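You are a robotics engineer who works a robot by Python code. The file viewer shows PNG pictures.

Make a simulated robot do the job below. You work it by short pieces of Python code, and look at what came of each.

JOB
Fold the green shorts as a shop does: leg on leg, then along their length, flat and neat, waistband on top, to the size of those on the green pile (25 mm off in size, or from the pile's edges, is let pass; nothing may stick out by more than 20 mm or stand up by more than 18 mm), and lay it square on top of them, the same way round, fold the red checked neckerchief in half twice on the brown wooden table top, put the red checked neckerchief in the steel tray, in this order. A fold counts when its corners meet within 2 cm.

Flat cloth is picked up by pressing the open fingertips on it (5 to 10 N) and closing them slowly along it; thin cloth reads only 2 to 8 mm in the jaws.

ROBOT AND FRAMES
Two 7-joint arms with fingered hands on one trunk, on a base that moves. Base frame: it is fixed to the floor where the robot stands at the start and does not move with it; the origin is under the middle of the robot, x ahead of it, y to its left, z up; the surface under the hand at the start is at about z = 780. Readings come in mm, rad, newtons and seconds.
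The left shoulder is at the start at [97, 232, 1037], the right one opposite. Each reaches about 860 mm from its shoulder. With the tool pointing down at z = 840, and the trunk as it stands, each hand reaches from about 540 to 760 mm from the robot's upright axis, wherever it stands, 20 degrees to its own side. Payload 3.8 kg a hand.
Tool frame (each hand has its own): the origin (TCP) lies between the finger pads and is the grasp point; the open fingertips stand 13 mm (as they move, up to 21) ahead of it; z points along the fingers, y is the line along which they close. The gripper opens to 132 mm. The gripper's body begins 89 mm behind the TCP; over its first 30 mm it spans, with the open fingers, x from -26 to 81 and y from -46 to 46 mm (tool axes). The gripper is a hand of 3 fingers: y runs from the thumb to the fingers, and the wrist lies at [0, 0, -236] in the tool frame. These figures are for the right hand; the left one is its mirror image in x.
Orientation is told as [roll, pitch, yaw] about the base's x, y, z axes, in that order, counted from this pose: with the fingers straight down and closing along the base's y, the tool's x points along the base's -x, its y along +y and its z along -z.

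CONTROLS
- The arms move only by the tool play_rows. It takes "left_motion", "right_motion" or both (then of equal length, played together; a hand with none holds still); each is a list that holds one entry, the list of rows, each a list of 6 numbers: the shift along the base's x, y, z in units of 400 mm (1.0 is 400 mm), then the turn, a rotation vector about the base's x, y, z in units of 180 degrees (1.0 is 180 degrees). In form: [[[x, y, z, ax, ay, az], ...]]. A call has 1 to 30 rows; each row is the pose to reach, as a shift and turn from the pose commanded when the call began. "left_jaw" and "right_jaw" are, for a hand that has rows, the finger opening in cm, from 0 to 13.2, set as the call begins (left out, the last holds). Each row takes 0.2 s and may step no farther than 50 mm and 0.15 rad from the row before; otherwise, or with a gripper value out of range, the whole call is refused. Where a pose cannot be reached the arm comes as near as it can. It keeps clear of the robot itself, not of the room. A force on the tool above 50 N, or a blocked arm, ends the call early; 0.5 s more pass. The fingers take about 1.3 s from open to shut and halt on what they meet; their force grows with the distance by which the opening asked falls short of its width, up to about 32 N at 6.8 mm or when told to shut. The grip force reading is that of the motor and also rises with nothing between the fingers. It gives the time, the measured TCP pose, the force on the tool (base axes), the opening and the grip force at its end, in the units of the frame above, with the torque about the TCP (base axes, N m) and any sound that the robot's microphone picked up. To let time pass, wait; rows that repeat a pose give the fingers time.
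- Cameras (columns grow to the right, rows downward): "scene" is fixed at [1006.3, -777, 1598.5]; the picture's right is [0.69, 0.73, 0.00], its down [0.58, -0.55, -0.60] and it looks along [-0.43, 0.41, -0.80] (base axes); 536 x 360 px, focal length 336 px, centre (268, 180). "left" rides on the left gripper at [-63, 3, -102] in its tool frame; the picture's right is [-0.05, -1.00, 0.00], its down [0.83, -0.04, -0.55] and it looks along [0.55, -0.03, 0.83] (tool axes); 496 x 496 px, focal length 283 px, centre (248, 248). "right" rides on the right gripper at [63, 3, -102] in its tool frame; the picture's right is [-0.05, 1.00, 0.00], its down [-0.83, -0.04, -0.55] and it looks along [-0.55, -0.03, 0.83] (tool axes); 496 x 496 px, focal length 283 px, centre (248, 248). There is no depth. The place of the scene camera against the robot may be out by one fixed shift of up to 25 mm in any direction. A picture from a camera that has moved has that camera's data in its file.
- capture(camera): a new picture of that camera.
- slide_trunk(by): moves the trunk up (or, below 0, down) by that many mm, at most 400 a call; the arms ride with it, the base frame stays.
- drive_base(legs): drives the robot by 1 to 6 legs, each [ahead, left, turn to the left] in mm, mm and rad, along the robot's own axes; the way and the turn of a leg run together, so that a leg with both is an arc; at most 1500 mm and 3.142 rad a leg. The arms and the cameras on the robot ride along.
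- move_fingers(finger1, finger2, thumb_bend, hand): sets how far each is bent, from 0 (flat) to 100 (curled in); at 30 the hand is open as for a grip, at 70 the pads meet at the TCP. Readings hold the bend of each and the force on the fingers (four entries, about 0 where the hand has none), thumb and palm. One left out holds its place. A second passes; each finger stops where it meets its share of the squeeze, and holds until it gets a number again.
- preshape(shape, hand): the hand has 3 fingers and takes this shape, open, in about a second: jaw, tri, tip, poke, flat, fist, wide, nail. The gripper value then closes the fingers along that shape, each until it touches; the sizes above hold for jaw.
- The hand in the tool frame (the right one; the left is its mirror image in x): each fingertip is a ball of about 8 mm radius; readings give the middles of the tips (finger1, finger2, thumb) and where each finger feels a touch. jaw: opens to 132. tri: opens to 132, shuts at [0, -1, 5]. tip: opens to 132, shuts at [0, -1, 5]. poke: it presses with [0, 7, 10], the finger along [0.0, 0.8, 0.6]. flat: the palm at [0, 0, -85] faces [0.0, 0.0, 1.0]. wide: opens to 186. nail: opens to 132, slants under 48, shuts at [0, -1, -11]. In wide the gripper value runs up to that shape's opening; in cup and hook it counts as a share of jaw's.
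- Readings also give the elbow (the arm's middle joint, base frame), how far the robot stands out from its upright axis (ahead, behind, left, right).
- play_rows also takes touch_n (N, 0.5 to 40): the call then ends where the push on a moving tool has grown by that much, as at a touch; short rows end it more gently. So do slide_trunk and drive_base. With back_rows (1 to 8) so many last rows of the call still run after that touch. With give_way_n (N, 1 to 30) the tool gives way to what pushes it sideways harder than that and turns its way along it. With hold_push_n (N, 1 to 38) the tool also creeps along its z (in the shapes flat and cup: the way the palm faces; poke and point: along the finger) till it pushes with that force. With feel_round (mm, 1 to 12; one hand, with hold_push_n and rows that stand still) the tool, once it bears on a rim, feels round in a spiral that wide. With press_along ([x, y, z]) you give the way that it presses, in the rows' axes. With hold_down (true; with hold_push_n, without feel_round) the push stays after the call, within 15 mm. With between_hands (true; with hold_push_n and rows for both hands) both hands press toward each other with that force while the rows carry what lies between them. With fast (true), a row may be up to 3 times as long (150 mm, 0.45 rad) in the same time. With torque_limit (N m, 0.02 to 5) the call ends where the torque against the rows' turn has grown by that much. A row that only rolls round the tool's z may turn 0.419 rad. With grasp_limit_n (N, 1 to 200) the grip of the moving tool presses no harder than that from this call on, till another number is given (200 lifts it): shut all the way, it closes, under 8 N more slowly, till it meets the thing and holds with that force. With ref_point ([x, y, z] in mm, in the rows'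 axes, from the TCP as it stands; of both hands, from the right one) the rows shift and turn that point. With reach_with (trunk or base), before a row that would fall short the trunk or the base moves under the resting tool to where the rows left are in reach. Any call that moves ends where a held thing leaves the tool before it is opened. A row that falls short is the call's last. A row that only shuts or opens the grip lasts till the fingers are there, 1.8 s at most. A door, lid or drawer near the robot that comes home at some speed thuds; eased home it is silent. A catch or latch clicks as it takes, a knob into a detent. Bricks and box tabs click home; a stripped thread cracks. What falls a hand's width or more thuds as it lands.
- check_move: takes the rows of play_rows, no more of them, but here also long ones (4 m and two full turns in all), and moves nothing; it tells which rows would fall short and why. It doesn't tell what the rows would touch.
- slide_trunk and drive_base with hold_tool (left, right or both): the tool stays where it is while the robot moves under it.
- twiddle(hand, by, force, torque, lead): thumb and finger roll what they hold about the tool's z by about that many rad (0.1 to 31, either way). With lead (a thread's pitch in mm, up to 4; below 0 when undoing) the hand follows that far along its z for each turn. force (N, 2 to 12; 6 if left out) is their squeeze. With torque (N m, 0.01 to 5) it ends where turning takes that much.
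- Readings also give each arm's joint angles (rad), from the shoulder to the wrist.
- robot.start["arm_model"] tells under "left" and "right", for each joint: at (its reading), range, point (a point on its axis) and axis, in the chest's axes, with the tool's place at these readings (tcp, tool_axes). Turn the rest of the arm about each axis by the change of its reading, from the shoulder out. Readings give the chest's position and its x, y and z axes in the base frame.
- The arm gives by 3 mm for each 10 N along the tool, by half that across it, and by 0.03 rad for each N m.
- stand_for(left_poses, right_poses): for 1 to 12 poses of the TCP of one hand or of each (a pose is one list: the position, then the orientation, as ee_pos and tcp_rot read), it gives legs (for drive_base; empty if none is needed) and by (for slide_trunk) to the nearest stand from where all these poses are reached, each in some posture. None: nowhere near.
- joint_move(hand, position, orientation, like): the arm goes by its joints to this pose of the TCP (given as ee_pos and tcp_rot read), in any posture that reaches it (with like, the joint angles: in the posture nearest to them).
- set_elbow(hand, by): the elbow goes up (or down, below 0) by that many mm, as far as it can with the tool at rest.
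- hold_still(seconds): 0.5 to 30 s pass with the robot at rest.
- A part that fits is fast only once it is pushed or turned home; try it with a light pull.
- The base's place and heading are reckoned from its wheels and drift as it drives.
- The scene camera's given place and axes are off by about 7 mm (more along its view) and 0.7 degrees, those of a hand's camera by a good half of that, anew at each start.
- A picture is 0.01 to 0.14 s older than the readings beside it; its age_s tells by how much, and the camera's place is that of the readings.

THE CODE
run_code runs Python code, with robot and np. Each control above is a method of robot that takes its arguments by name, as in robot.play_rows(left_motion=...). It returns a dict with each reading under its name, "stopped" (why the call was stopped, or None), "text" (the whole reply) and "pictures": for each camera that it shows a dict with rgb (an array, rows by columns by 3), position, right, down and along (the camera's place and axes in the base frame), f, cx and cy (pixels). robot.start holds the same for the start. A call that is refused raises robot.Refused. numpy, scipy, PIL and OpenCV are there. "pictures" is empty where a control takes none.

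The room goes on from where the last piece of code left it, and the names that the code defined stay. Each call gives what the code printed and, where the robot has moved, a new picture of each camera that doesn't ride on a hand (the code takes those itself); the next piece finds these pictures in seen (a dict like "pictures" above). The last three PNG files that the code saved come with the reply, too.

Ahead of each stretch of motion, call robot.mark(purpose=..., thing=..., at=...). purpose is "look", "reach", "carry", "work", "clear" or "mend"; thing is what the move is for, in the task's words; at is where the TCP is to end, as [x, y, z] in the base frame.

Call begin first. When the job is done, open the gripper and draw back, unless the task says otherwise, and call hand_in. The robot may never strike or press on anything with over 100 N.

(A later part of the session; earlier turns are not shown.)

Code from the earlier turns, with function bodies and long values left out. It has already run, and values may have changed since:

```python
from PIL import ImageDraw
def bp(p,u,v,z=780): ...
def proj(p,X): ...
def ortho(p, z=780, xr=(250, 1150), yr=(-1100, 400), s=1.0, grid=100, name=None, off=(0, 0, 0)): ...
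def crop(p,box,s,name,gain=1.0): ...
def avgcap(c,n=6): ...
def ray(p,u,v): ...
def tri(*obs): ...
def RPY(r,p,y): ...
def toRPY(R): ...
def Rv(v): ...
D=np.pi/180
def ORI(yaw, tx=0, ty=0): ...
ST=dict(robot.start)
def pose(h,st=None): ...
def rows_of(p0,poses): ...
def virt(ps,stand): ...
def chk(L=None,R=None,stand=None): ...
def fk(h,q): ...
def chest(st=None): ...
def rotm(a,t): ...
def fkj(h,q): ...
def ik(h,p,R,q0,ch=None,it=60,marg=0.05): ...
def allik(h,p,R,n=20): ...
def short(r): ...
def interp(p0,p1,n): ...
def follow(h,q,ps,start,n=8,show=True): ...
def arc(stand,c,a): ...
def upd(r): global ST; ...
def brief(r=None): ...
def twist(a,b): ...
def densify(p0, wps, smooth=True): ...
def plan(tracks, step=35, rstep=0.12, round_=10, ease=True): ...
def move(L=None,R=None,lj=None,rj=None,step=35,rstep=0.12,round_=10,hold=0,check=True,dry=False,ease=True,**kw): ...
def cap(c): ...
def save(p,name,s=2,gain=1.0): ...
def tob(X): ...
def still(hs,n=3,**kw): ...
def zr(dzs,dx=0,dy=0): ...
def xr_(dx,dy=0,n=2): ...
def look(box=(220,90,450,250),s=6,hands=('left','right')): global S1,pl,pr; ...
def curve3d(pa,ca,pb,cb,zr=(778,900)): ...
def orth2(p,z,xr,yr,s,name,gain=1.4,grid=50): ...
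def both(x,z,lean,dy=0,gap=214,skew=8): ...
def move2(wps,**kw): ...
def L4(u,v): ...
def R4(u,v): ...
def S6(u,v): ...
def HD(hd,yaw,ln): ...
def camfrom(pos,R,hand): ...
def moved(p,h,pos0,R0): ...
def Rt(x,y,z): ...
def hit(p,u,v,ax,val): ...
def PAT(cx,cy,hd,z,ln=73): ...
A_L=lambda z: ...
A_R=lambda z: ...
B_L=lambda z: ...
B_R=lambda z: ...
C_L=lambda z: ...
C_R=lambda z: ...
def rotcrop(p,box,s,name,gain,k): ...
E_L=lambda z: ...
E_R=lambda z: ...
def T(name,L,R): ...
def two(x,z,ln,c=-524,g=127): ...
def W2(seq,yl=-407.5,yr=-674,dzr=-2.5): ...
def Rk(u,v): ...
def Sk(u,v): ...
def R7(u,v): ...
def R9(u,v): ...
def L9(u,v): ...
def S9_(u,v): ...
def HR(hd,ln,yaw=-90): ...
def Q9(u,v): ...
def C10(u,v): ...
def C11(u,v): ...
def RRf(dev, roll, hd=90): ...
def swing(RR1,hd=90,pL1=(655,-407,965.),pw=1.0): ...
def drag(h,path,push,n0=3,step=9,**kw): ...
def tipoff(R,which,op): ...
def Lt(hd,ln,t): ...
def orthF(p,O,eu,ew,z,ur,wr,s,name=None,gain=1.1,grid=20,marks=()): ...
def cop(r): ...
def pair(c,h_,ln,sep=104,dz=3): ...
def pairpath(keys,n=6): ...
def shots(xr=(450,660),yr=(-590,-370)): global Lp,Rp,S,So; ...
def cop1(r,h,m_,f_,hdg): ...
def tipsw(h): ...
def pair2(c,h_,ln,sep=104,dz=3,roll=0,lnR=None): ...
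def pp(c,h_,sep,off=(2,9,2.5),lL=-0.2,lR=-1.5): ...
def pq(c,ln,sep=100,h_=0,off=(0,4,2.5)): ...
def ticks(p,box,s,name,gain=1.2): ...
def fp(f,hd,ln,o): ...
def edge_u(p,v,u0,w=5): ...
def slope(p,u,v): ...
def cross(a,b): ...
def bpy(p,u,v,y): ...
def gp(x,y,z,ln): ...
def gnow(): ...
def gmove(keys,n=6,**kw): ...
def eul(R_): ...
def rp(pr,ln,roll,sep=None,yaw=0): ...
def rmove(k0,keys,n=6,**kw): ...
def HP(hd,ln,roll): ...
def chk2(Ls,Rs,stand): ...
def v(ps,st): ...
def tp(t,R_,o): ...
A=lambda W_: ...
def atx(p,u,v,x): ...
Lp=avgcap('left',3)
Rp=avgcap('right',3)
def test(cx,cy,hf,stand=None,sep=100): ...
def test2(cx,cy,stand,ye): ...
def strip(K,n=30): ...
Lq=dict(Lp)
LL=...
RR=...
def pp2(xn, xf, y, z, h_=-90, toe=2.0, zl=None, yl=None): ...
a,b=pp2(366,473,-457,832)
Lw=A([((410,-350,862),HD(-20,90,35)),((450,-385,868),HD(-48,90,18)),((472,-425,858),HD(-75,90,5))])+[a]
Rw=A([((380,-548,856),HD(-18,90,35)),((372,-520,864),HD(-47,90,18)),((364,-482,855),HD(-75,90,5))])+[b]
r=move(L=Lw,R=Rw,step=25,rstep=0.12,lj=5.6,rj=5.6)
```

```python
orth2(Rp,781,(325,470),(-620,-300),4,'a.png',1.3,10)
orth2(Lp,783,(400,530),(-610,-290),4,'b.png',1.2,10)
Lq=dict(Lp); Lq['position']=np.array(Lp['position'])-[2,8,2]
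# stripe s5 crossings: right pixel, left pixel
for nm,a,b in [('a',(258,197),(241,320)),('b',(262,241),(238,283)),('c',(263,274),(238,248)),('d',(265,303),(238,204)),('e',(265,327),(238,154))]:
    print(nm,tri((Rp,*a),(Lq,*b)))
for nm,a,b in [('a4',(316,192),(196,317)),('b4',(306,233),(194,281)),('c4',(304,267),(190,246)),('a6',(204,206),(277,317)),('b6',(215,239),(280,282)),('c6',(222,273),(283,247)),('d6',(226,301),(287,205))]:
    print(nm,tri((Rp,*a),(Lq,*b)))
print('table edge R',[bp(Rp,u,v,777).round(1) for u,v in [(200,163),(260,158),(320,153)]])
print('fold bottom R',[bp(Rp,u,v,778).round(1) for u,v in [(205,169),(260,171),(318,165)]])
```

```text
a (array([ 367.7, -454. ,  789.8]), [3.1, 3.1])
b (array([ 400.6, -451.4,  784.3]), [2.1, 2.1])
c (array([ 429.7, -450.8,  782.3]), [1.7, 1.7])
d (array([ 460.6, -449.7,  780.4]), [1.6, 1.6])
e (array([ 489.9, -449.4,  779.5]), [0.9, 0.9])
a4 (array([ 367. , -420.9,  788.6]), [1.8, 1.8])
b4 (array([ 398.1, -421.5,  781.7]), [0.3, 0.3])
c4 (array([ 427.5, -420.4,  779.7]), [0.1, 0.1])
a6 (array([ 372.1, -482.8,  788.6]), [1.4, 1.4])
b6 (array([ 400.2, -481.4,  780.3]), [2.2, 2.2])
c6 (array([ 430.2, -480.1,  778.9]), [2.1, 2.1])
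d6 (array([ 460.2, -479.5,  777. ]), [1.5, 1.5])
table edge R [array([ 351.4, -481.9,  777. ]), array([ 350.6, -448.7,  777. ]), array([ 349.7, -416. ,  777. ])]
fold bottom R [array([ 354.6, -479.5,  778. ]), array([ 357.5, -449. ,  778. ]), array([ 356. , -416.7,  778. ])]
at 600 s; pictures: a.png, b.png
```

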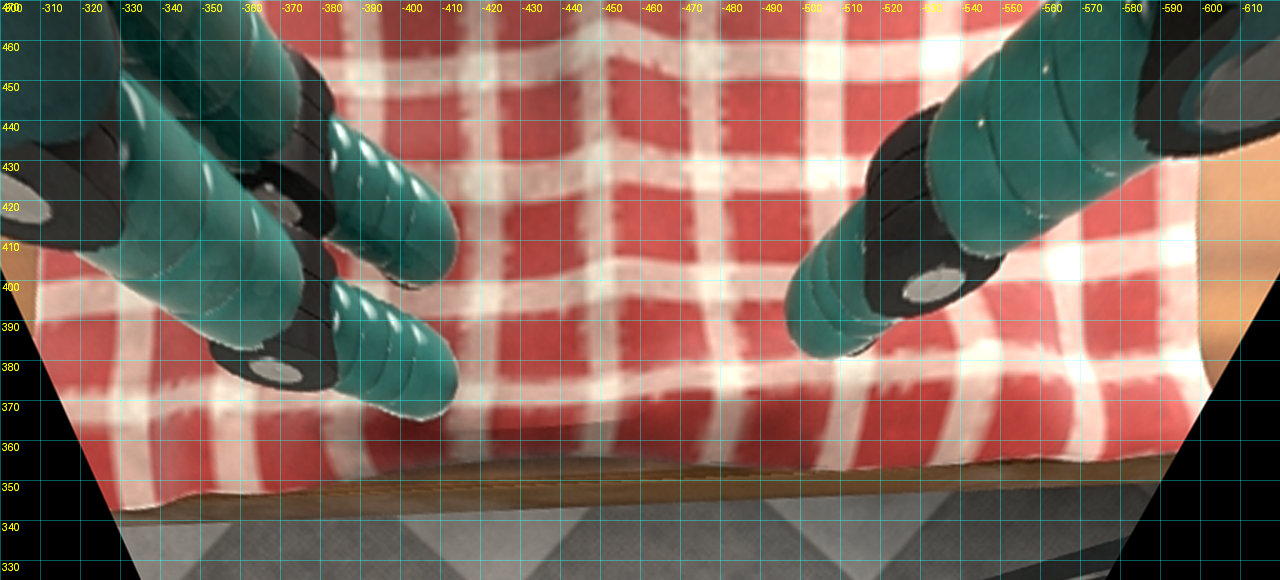

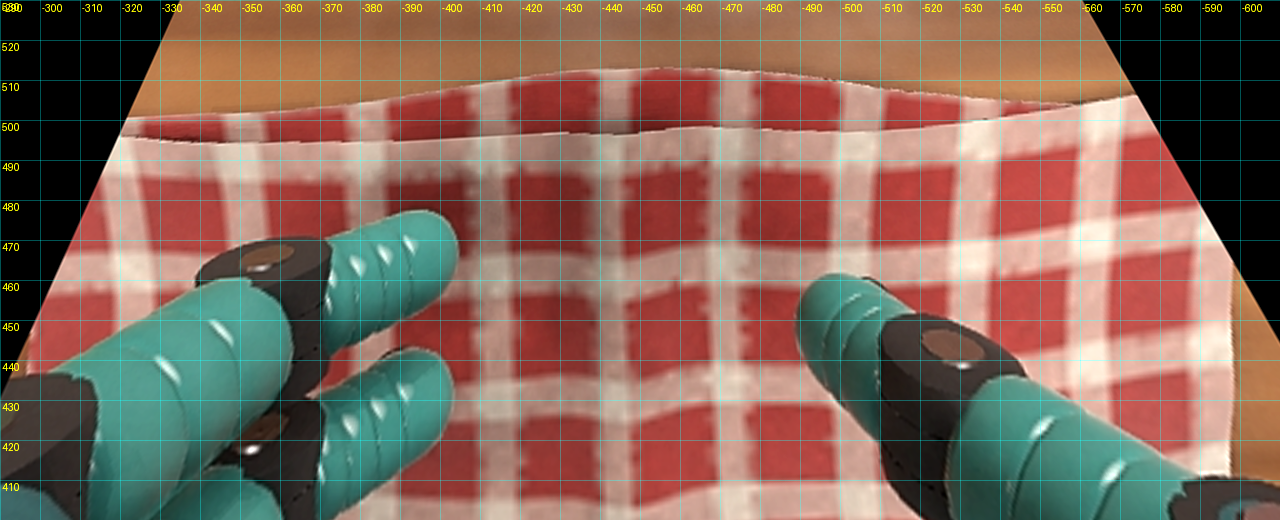

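```python
def over(p,hs,box,s,name):
    im=ticks(p,box,s,None,1.3); d_=ImageDraw.Draw(im)
    for h,off in hs:
        for t in tipsw(h):
            (u,v_),zc=proj(p,t+np.array(off)); r_=8*p['f']/zc*s; x=(u+0.5-box[0])*s; y=(v_+0.5-box[1])*s
            d_.ellipse([x-r_,y-r_,x+r_,y+r_],outline=(255,255,0))
    im.save(name)
over(Rp,[('right',(0,0,0)),('left',(-2,-8,-2))],(130,160,380,400),5,'a.png')
over(Lp,[('left',(0,0,0)),('right',(2,8,2))],(120,160,370,410),5,'b.png')
```

```text
at 600 s; pictures: a.png, b.png
```

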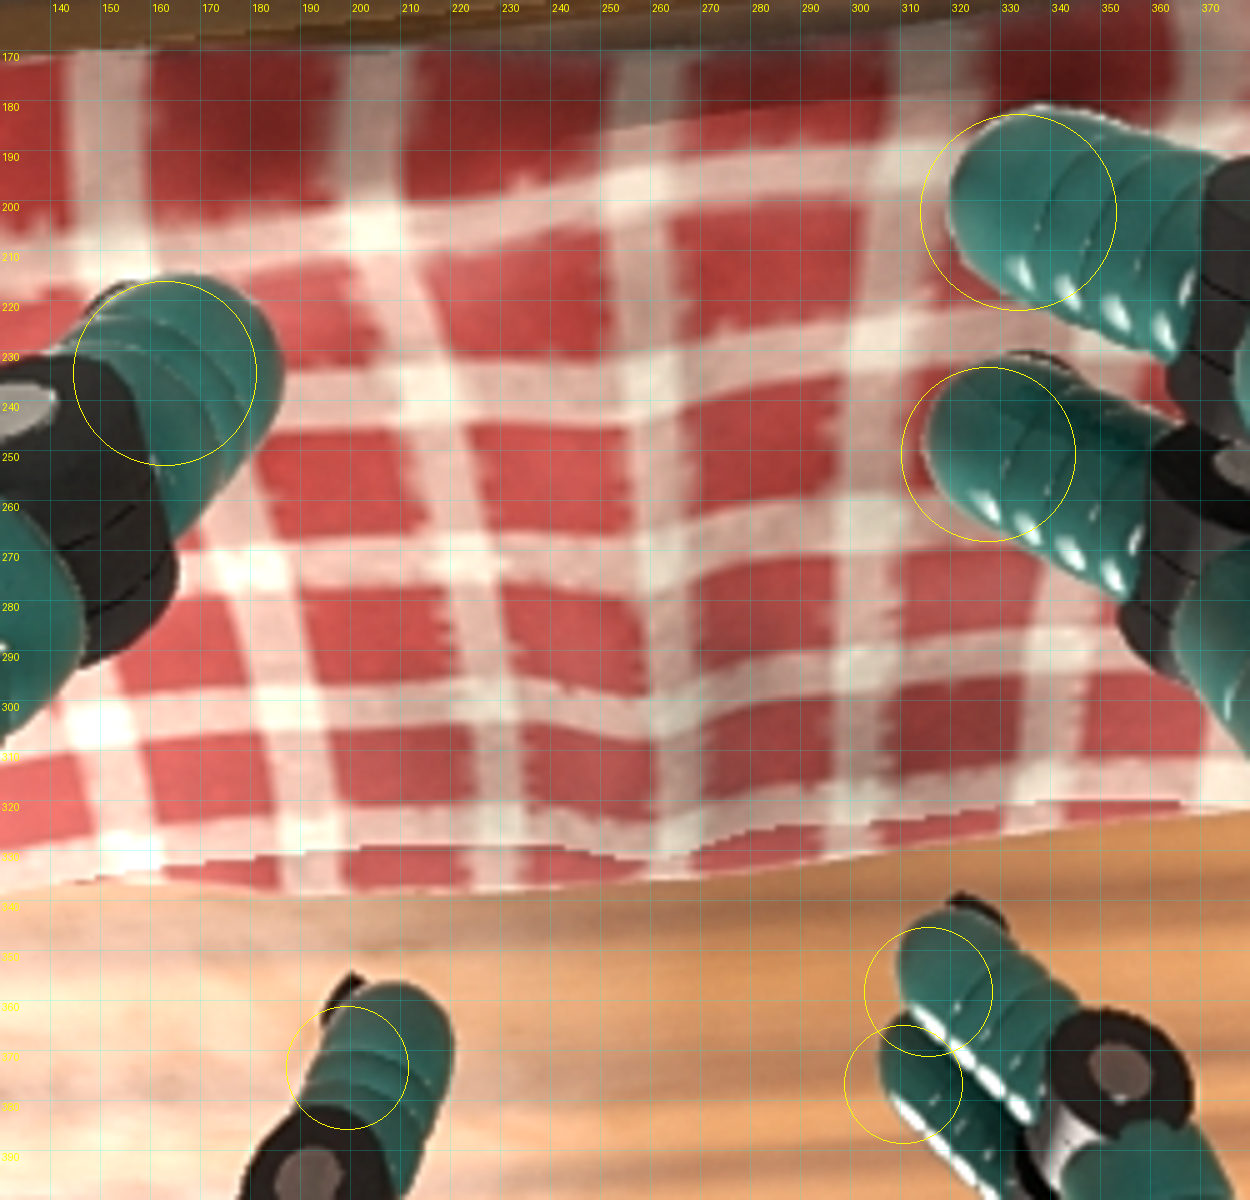

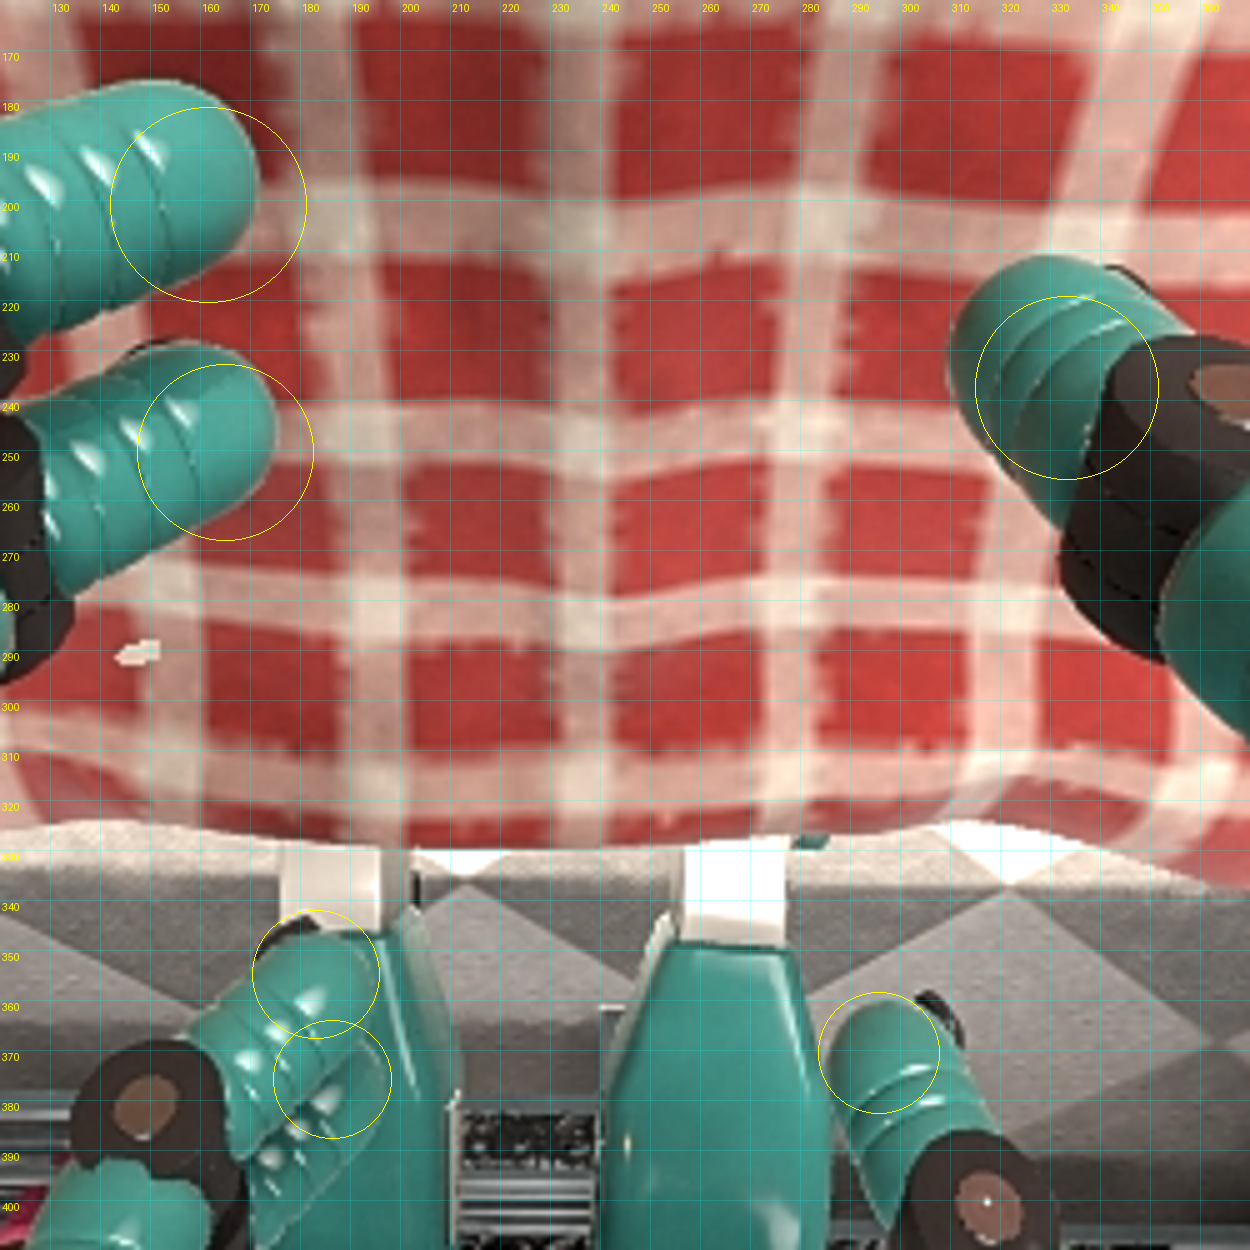

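```python
Lw=[];Rw=[]
for xn,z,zl in [(365,818,822),(365,807,813),(367.5,802,808),(372.5,798.5,804),(377.5,795.5,801),(379.5,793,800)]:
    a,b=pp2(xn,471.5,-455.8,z,zl=zl,yl=-449.7,toe=2.3); Lw.append(a);Rw.append(b)
robot.mark(purpose='reach',thing='red checked neckerchief',at=[426,-456,793])
r=move(L=Lw,R=Rw,step=4.5,round_=0,ease=False)
if r: shots(xr=(320,580),yr=(-640,-270)); print(tipsw('left'),tipsw('right'))
```

```text
stopped: None | t 603.4 []
left [473.4, -450.4, 800.3] [ 1.   2.1 -0.1] F [-1.4, -1.5, -2.9] open 55.9 gf 0.1 ff [0.0, 0.0, 0.0, 0.0, 0.1, 0.1] q [ 2.27  0.4  -1.69  0.88 -1.19  1.44 -0.69]
right [378.2, -455.8, 793.6] [ 0.6 -2.3  0.1] F [-2.3, -0.8, -0.4] open 55.9 gf 0.0 ff [0.0, 0.1, 0.1, 0.0, 0.0, 0.0] q [ 2.26  0.85 -1.66  1.74 -1.4   1.28  2.93]
base [-136.5, -428.3, 0.024] chest [-83.5, -426.9, 1025.3]
[[ 485.6 -414.4  795.4]
 [ 461.6 -413.3  797.2]
 [ 472.8 -487.8  796.3]] [[ 366.3 -420.1  788.8]
 [ 390.7 -419.8  789.1]
 [ 377.7 -493.   788.9]]
at 603 s; pictures: scene, r.png, l.png, s.png
```

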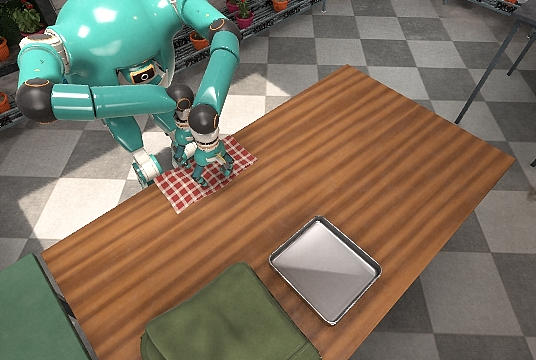

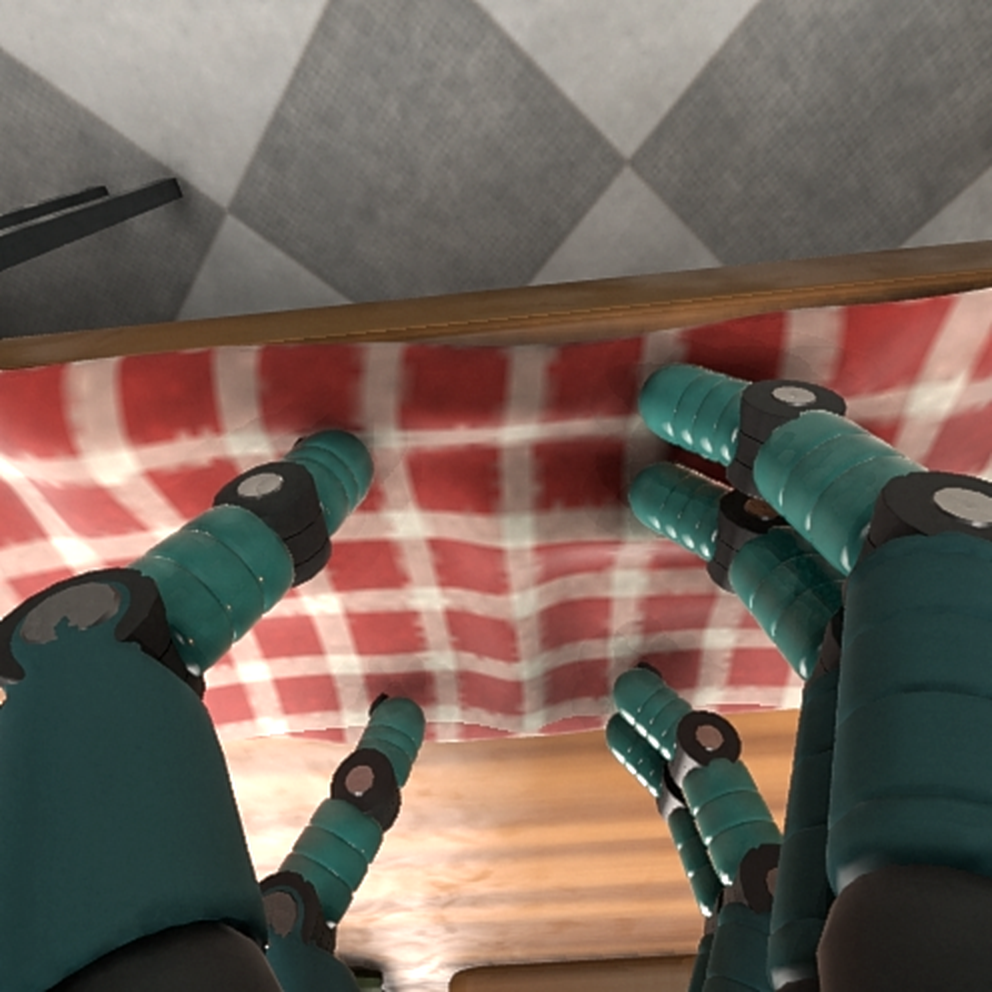

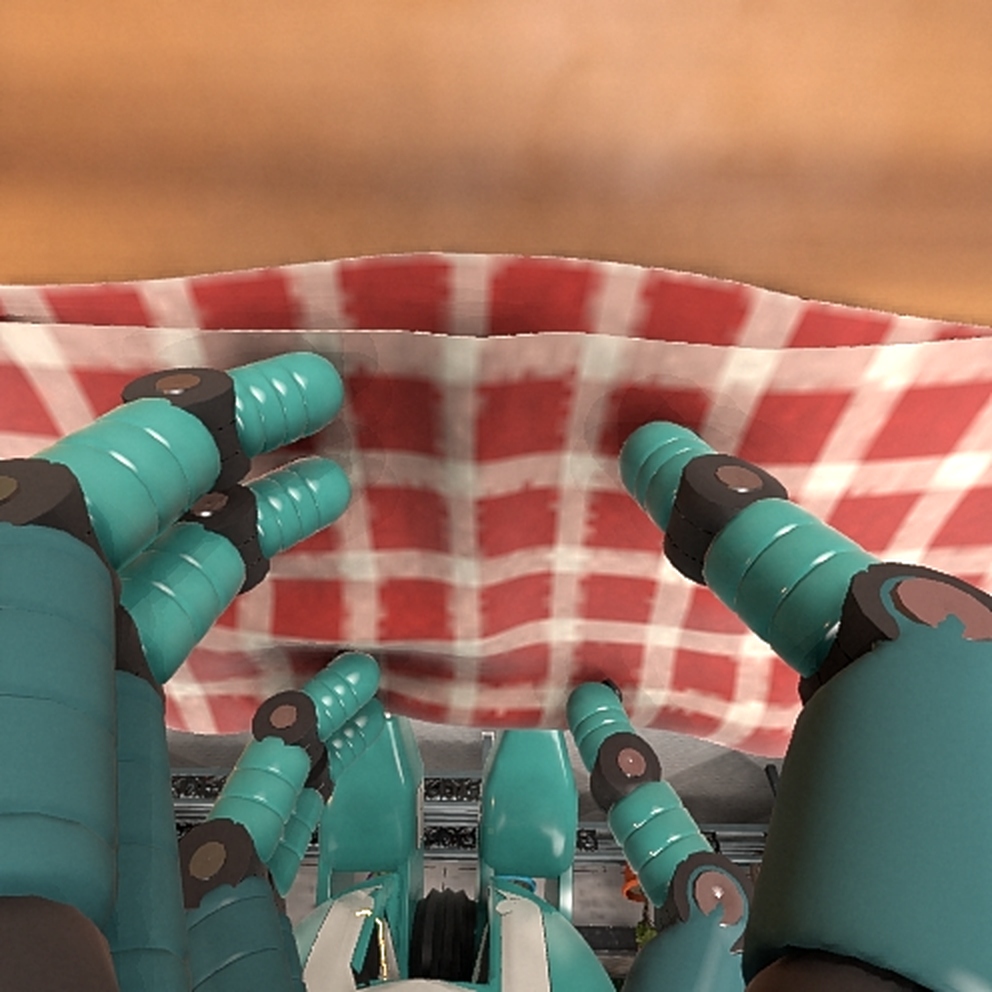

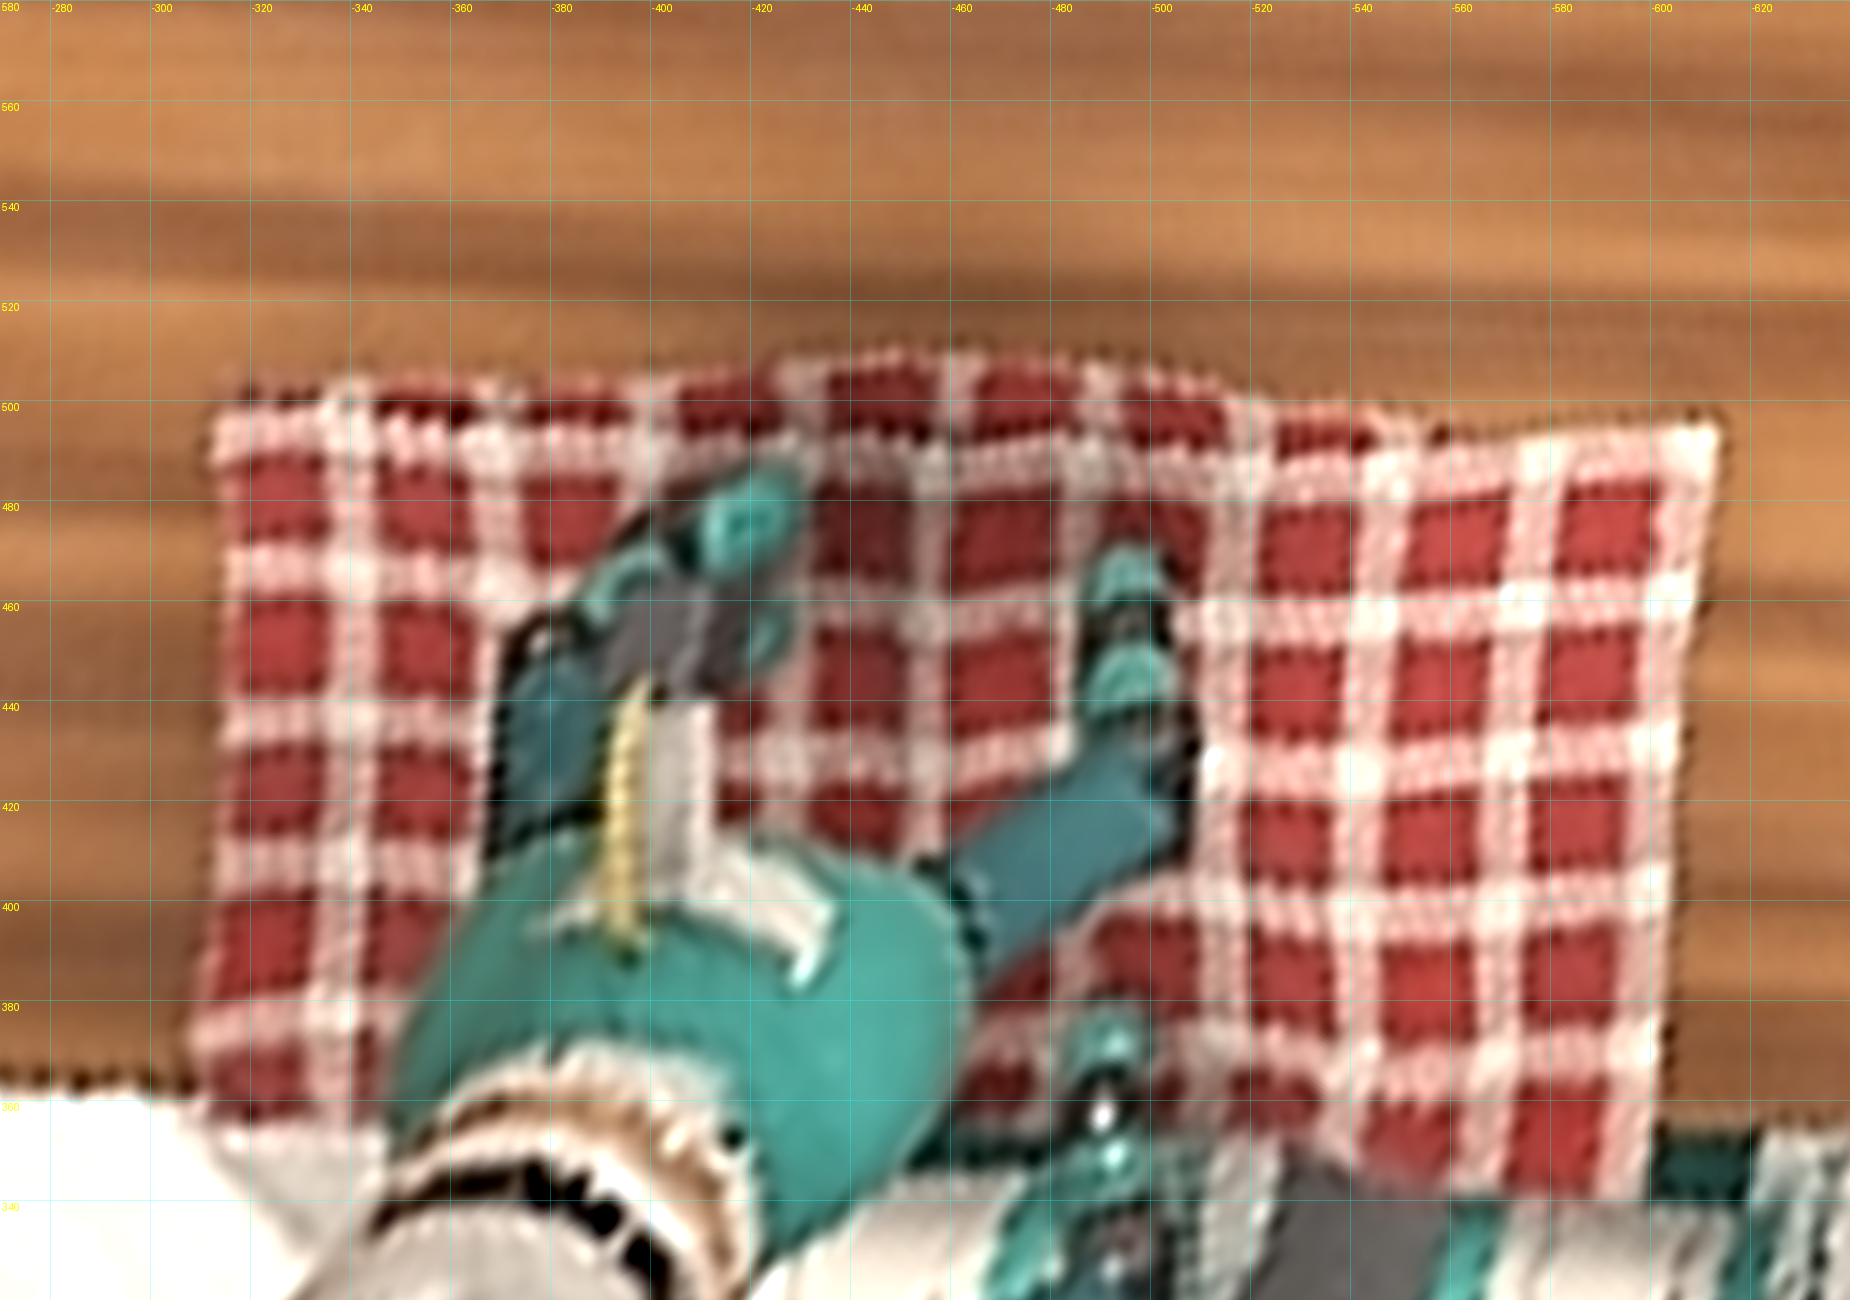

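```python
def cal(p,h):
    q=dict(p)
    if h=='right': q['cx']=p['cx']+5.5; q['cy']=p['cy']-1.5
    else: q['cx']=p['cx']-6.5; q['cy']=p['cy']-6; q['position']=np.array(p['position'])-[2,6,2]
    return q
Rc,Lc=cal(Rp,'right'),cal(Lp,'left')
for nm,a,b in [('a',(260,216),(234,355)),('b',(261,264),(233,328)),('c',(263,299),(233,285)),('d',(265,335),(232,236)),('e',(267,361),(231,178))]:
    print(nm,tri((Rc,*a),(Lc,*b)))
print('fold',[bp(Rc,u,v,779).round(1) for u,v in [(192,171),(263,173),(333,166)]])
ticks(Rp,(130,150,380,390),5,'a.png',1.3); ticks(Lp,(120,110,370,380),5,'b.png',1.2)
```

```text
a (array([ 370.1, -454.7,  791.7]), [2.2, 2.2])
b (array([ 396.4, -454.2,  790.6]), [1.2, 1.2])
c (array([ 426.2, -453.4,  784.6]), [0.7, 0.7])
d (array([ 458.7, -452.5,  783.9]), [0.1, 0.1])
e (array([ 488.3, -451.5,  782.9]), [0.3, 0.3])
fold [array([ 354.3, -479.8,  779. ]), array([ 356.8, -450.3,  779. ]), array([ 355.4, -421.3,  779. ])]
at 603 s; pictures: a.png, b.png
```

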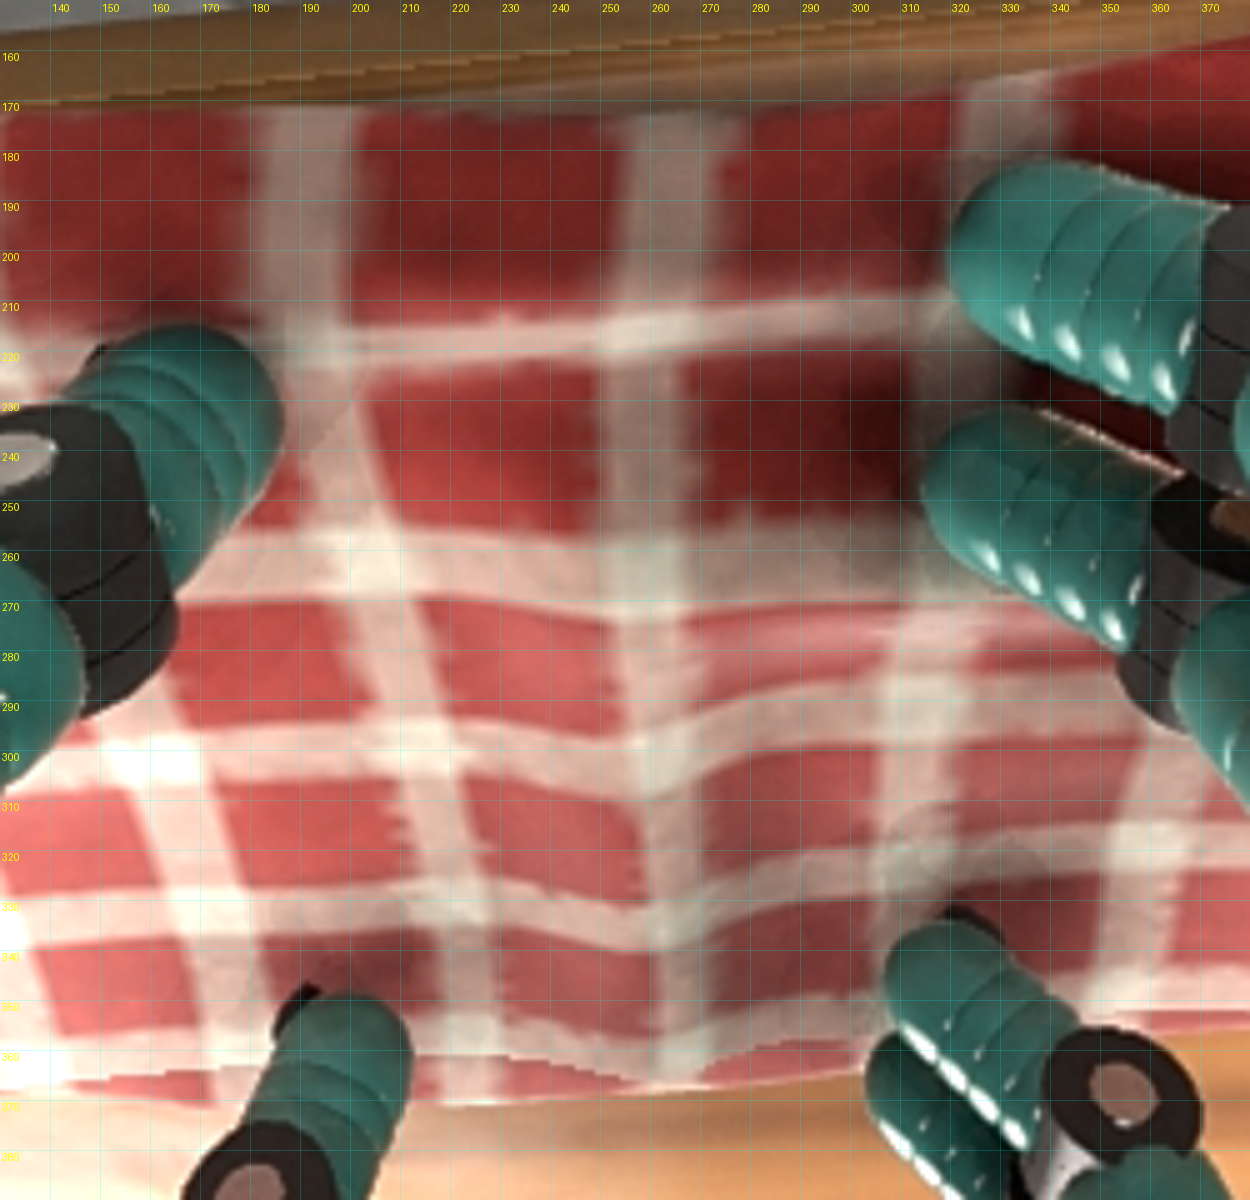

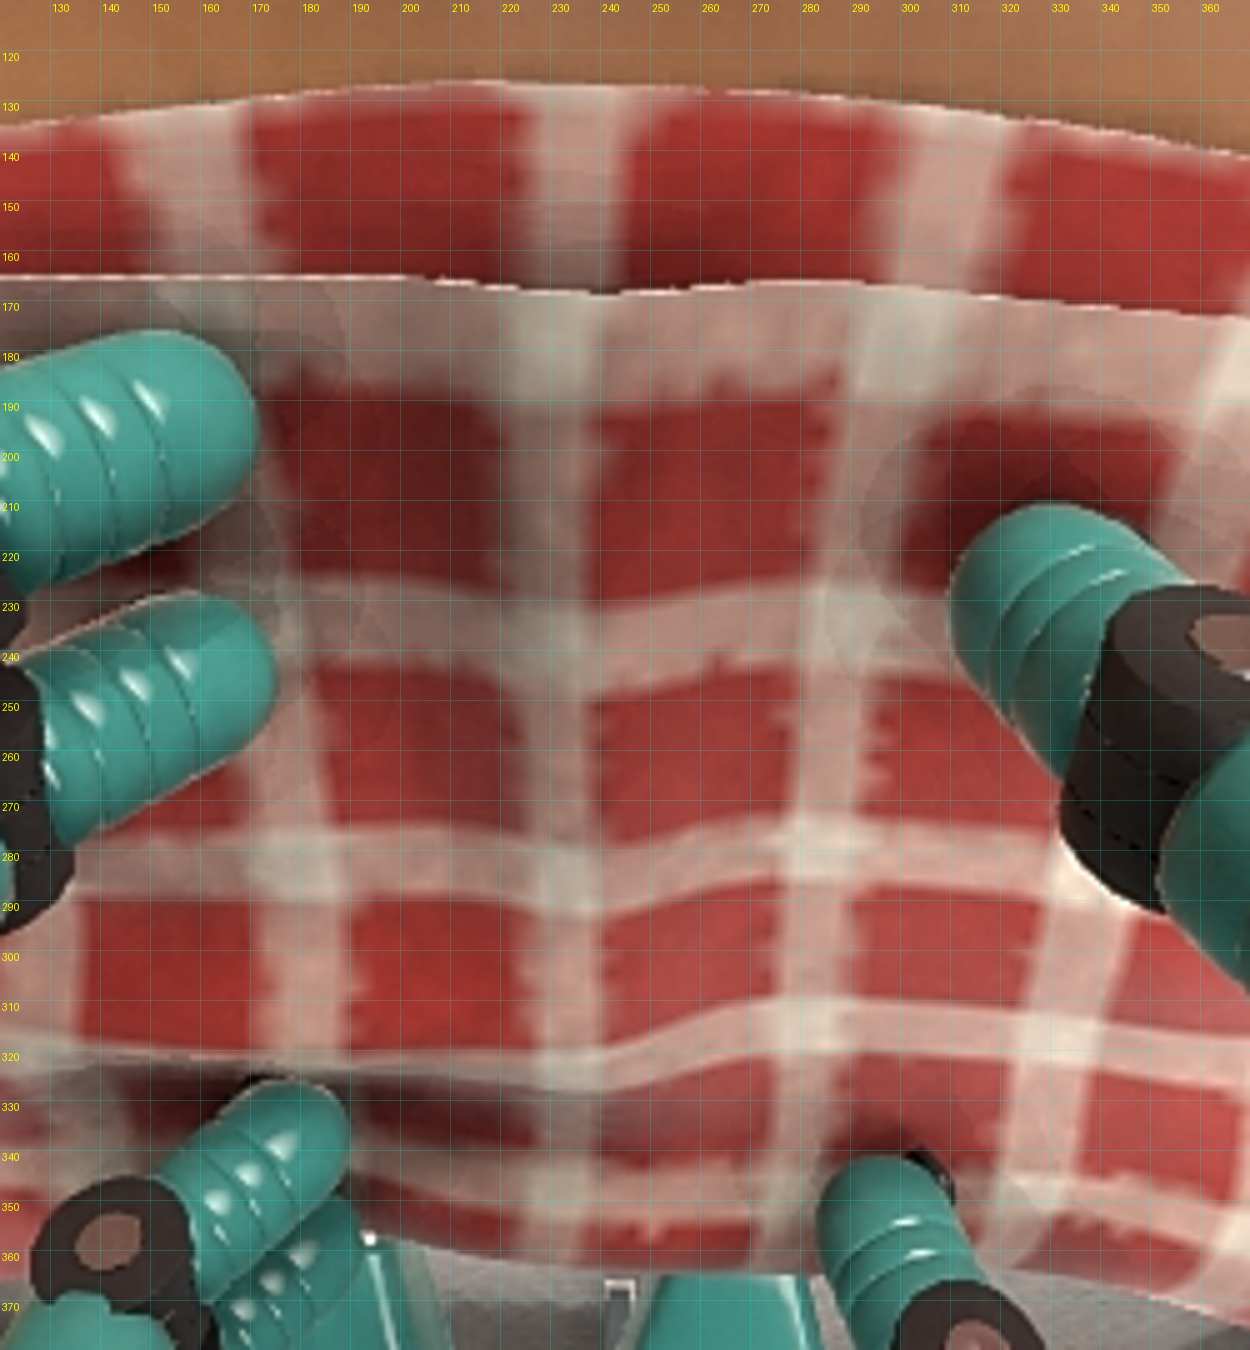

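```python
F0={h:np.array(ST[h+'_wrist_force']) for h in ('left','right')}; M0={h:np.array(ST[h+'_moment']) for h in ('left','right')}
robot.mark(purpose='work',thing='red checked neckerchief',at=[485,-450,794])
rl=[[x/400,0,0,0,0,0] for x in (0.5,1,1,1,1,4,7,10,13,13)]
rr=[[x/400,0,0,0,0,0] for x in (1,2,2,2,2,2,2,2,2,2)]
r=upd(robot.play_rows(left_motion=[rl],right_motion=[rr],left_jaw=5.6,right_jaw=5.6,hold_push_n=4)); brief(r)
for h in ('left','right'): cop1(r,h,M0[h],F0[h],-90)
shots(xr=(320,580),yr=(-640,-270)); print(tipsw('left'),tipsw('right'))
```

```text
stopped: None | t 605.9 []
left [484.1, -450.2, 794.1] [ 1.   2.  -0.2] F [-4.5, -1.7, 5.9] open 55.0 gf 0.1 ff [0.1, 0.0, 0.0, 0.0, 1.0, 0.0] q [ 2.25  0.35 -1.69  0.77 -1.19  1.45 -0.75]
right [381.3, -455.4, 791.9] [ 0.7 -2.7  0.1] F [-1.0, -0.8, 3.6] open 55.4 gf 0.1 ff [0.0, 0.0, 0.1, 0.0, 0.0, 0.0] q [ 2.26  0.85 -1.66  1.72 -1.41  1.27  2.92]
base [-136.5, -428.3, 0.024] chest [-84.7, -427.0, 1025.1]
left df [-3.1 -0.2  8.8] cop toward thumb, right [-5.  7.] [[-12.3, 35.9, 5.1], [11.8, 37.0, 4.2], [0.5, -36.1, 5.1]]
right df [1.3 0.  4. ] cop toward thumb, right [-32.  15.] [[11.1, 36.4, 6.5], [-12.4, 35.9, 5.4], [0.8, -37.2, 4.3]]
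[[ 496.3 -414.3  789.2]
 [ 472.3 -413.1  790.9]
 [ 483.3 -486.2  788.4]] [[ 370.4 -418.9  785.3]
 [ 393.8 -419.4  787.5]
 [ 380.8 -492.5  787.1]]
at 606 s; pictures: scene, r.png, l.png, s.png
```

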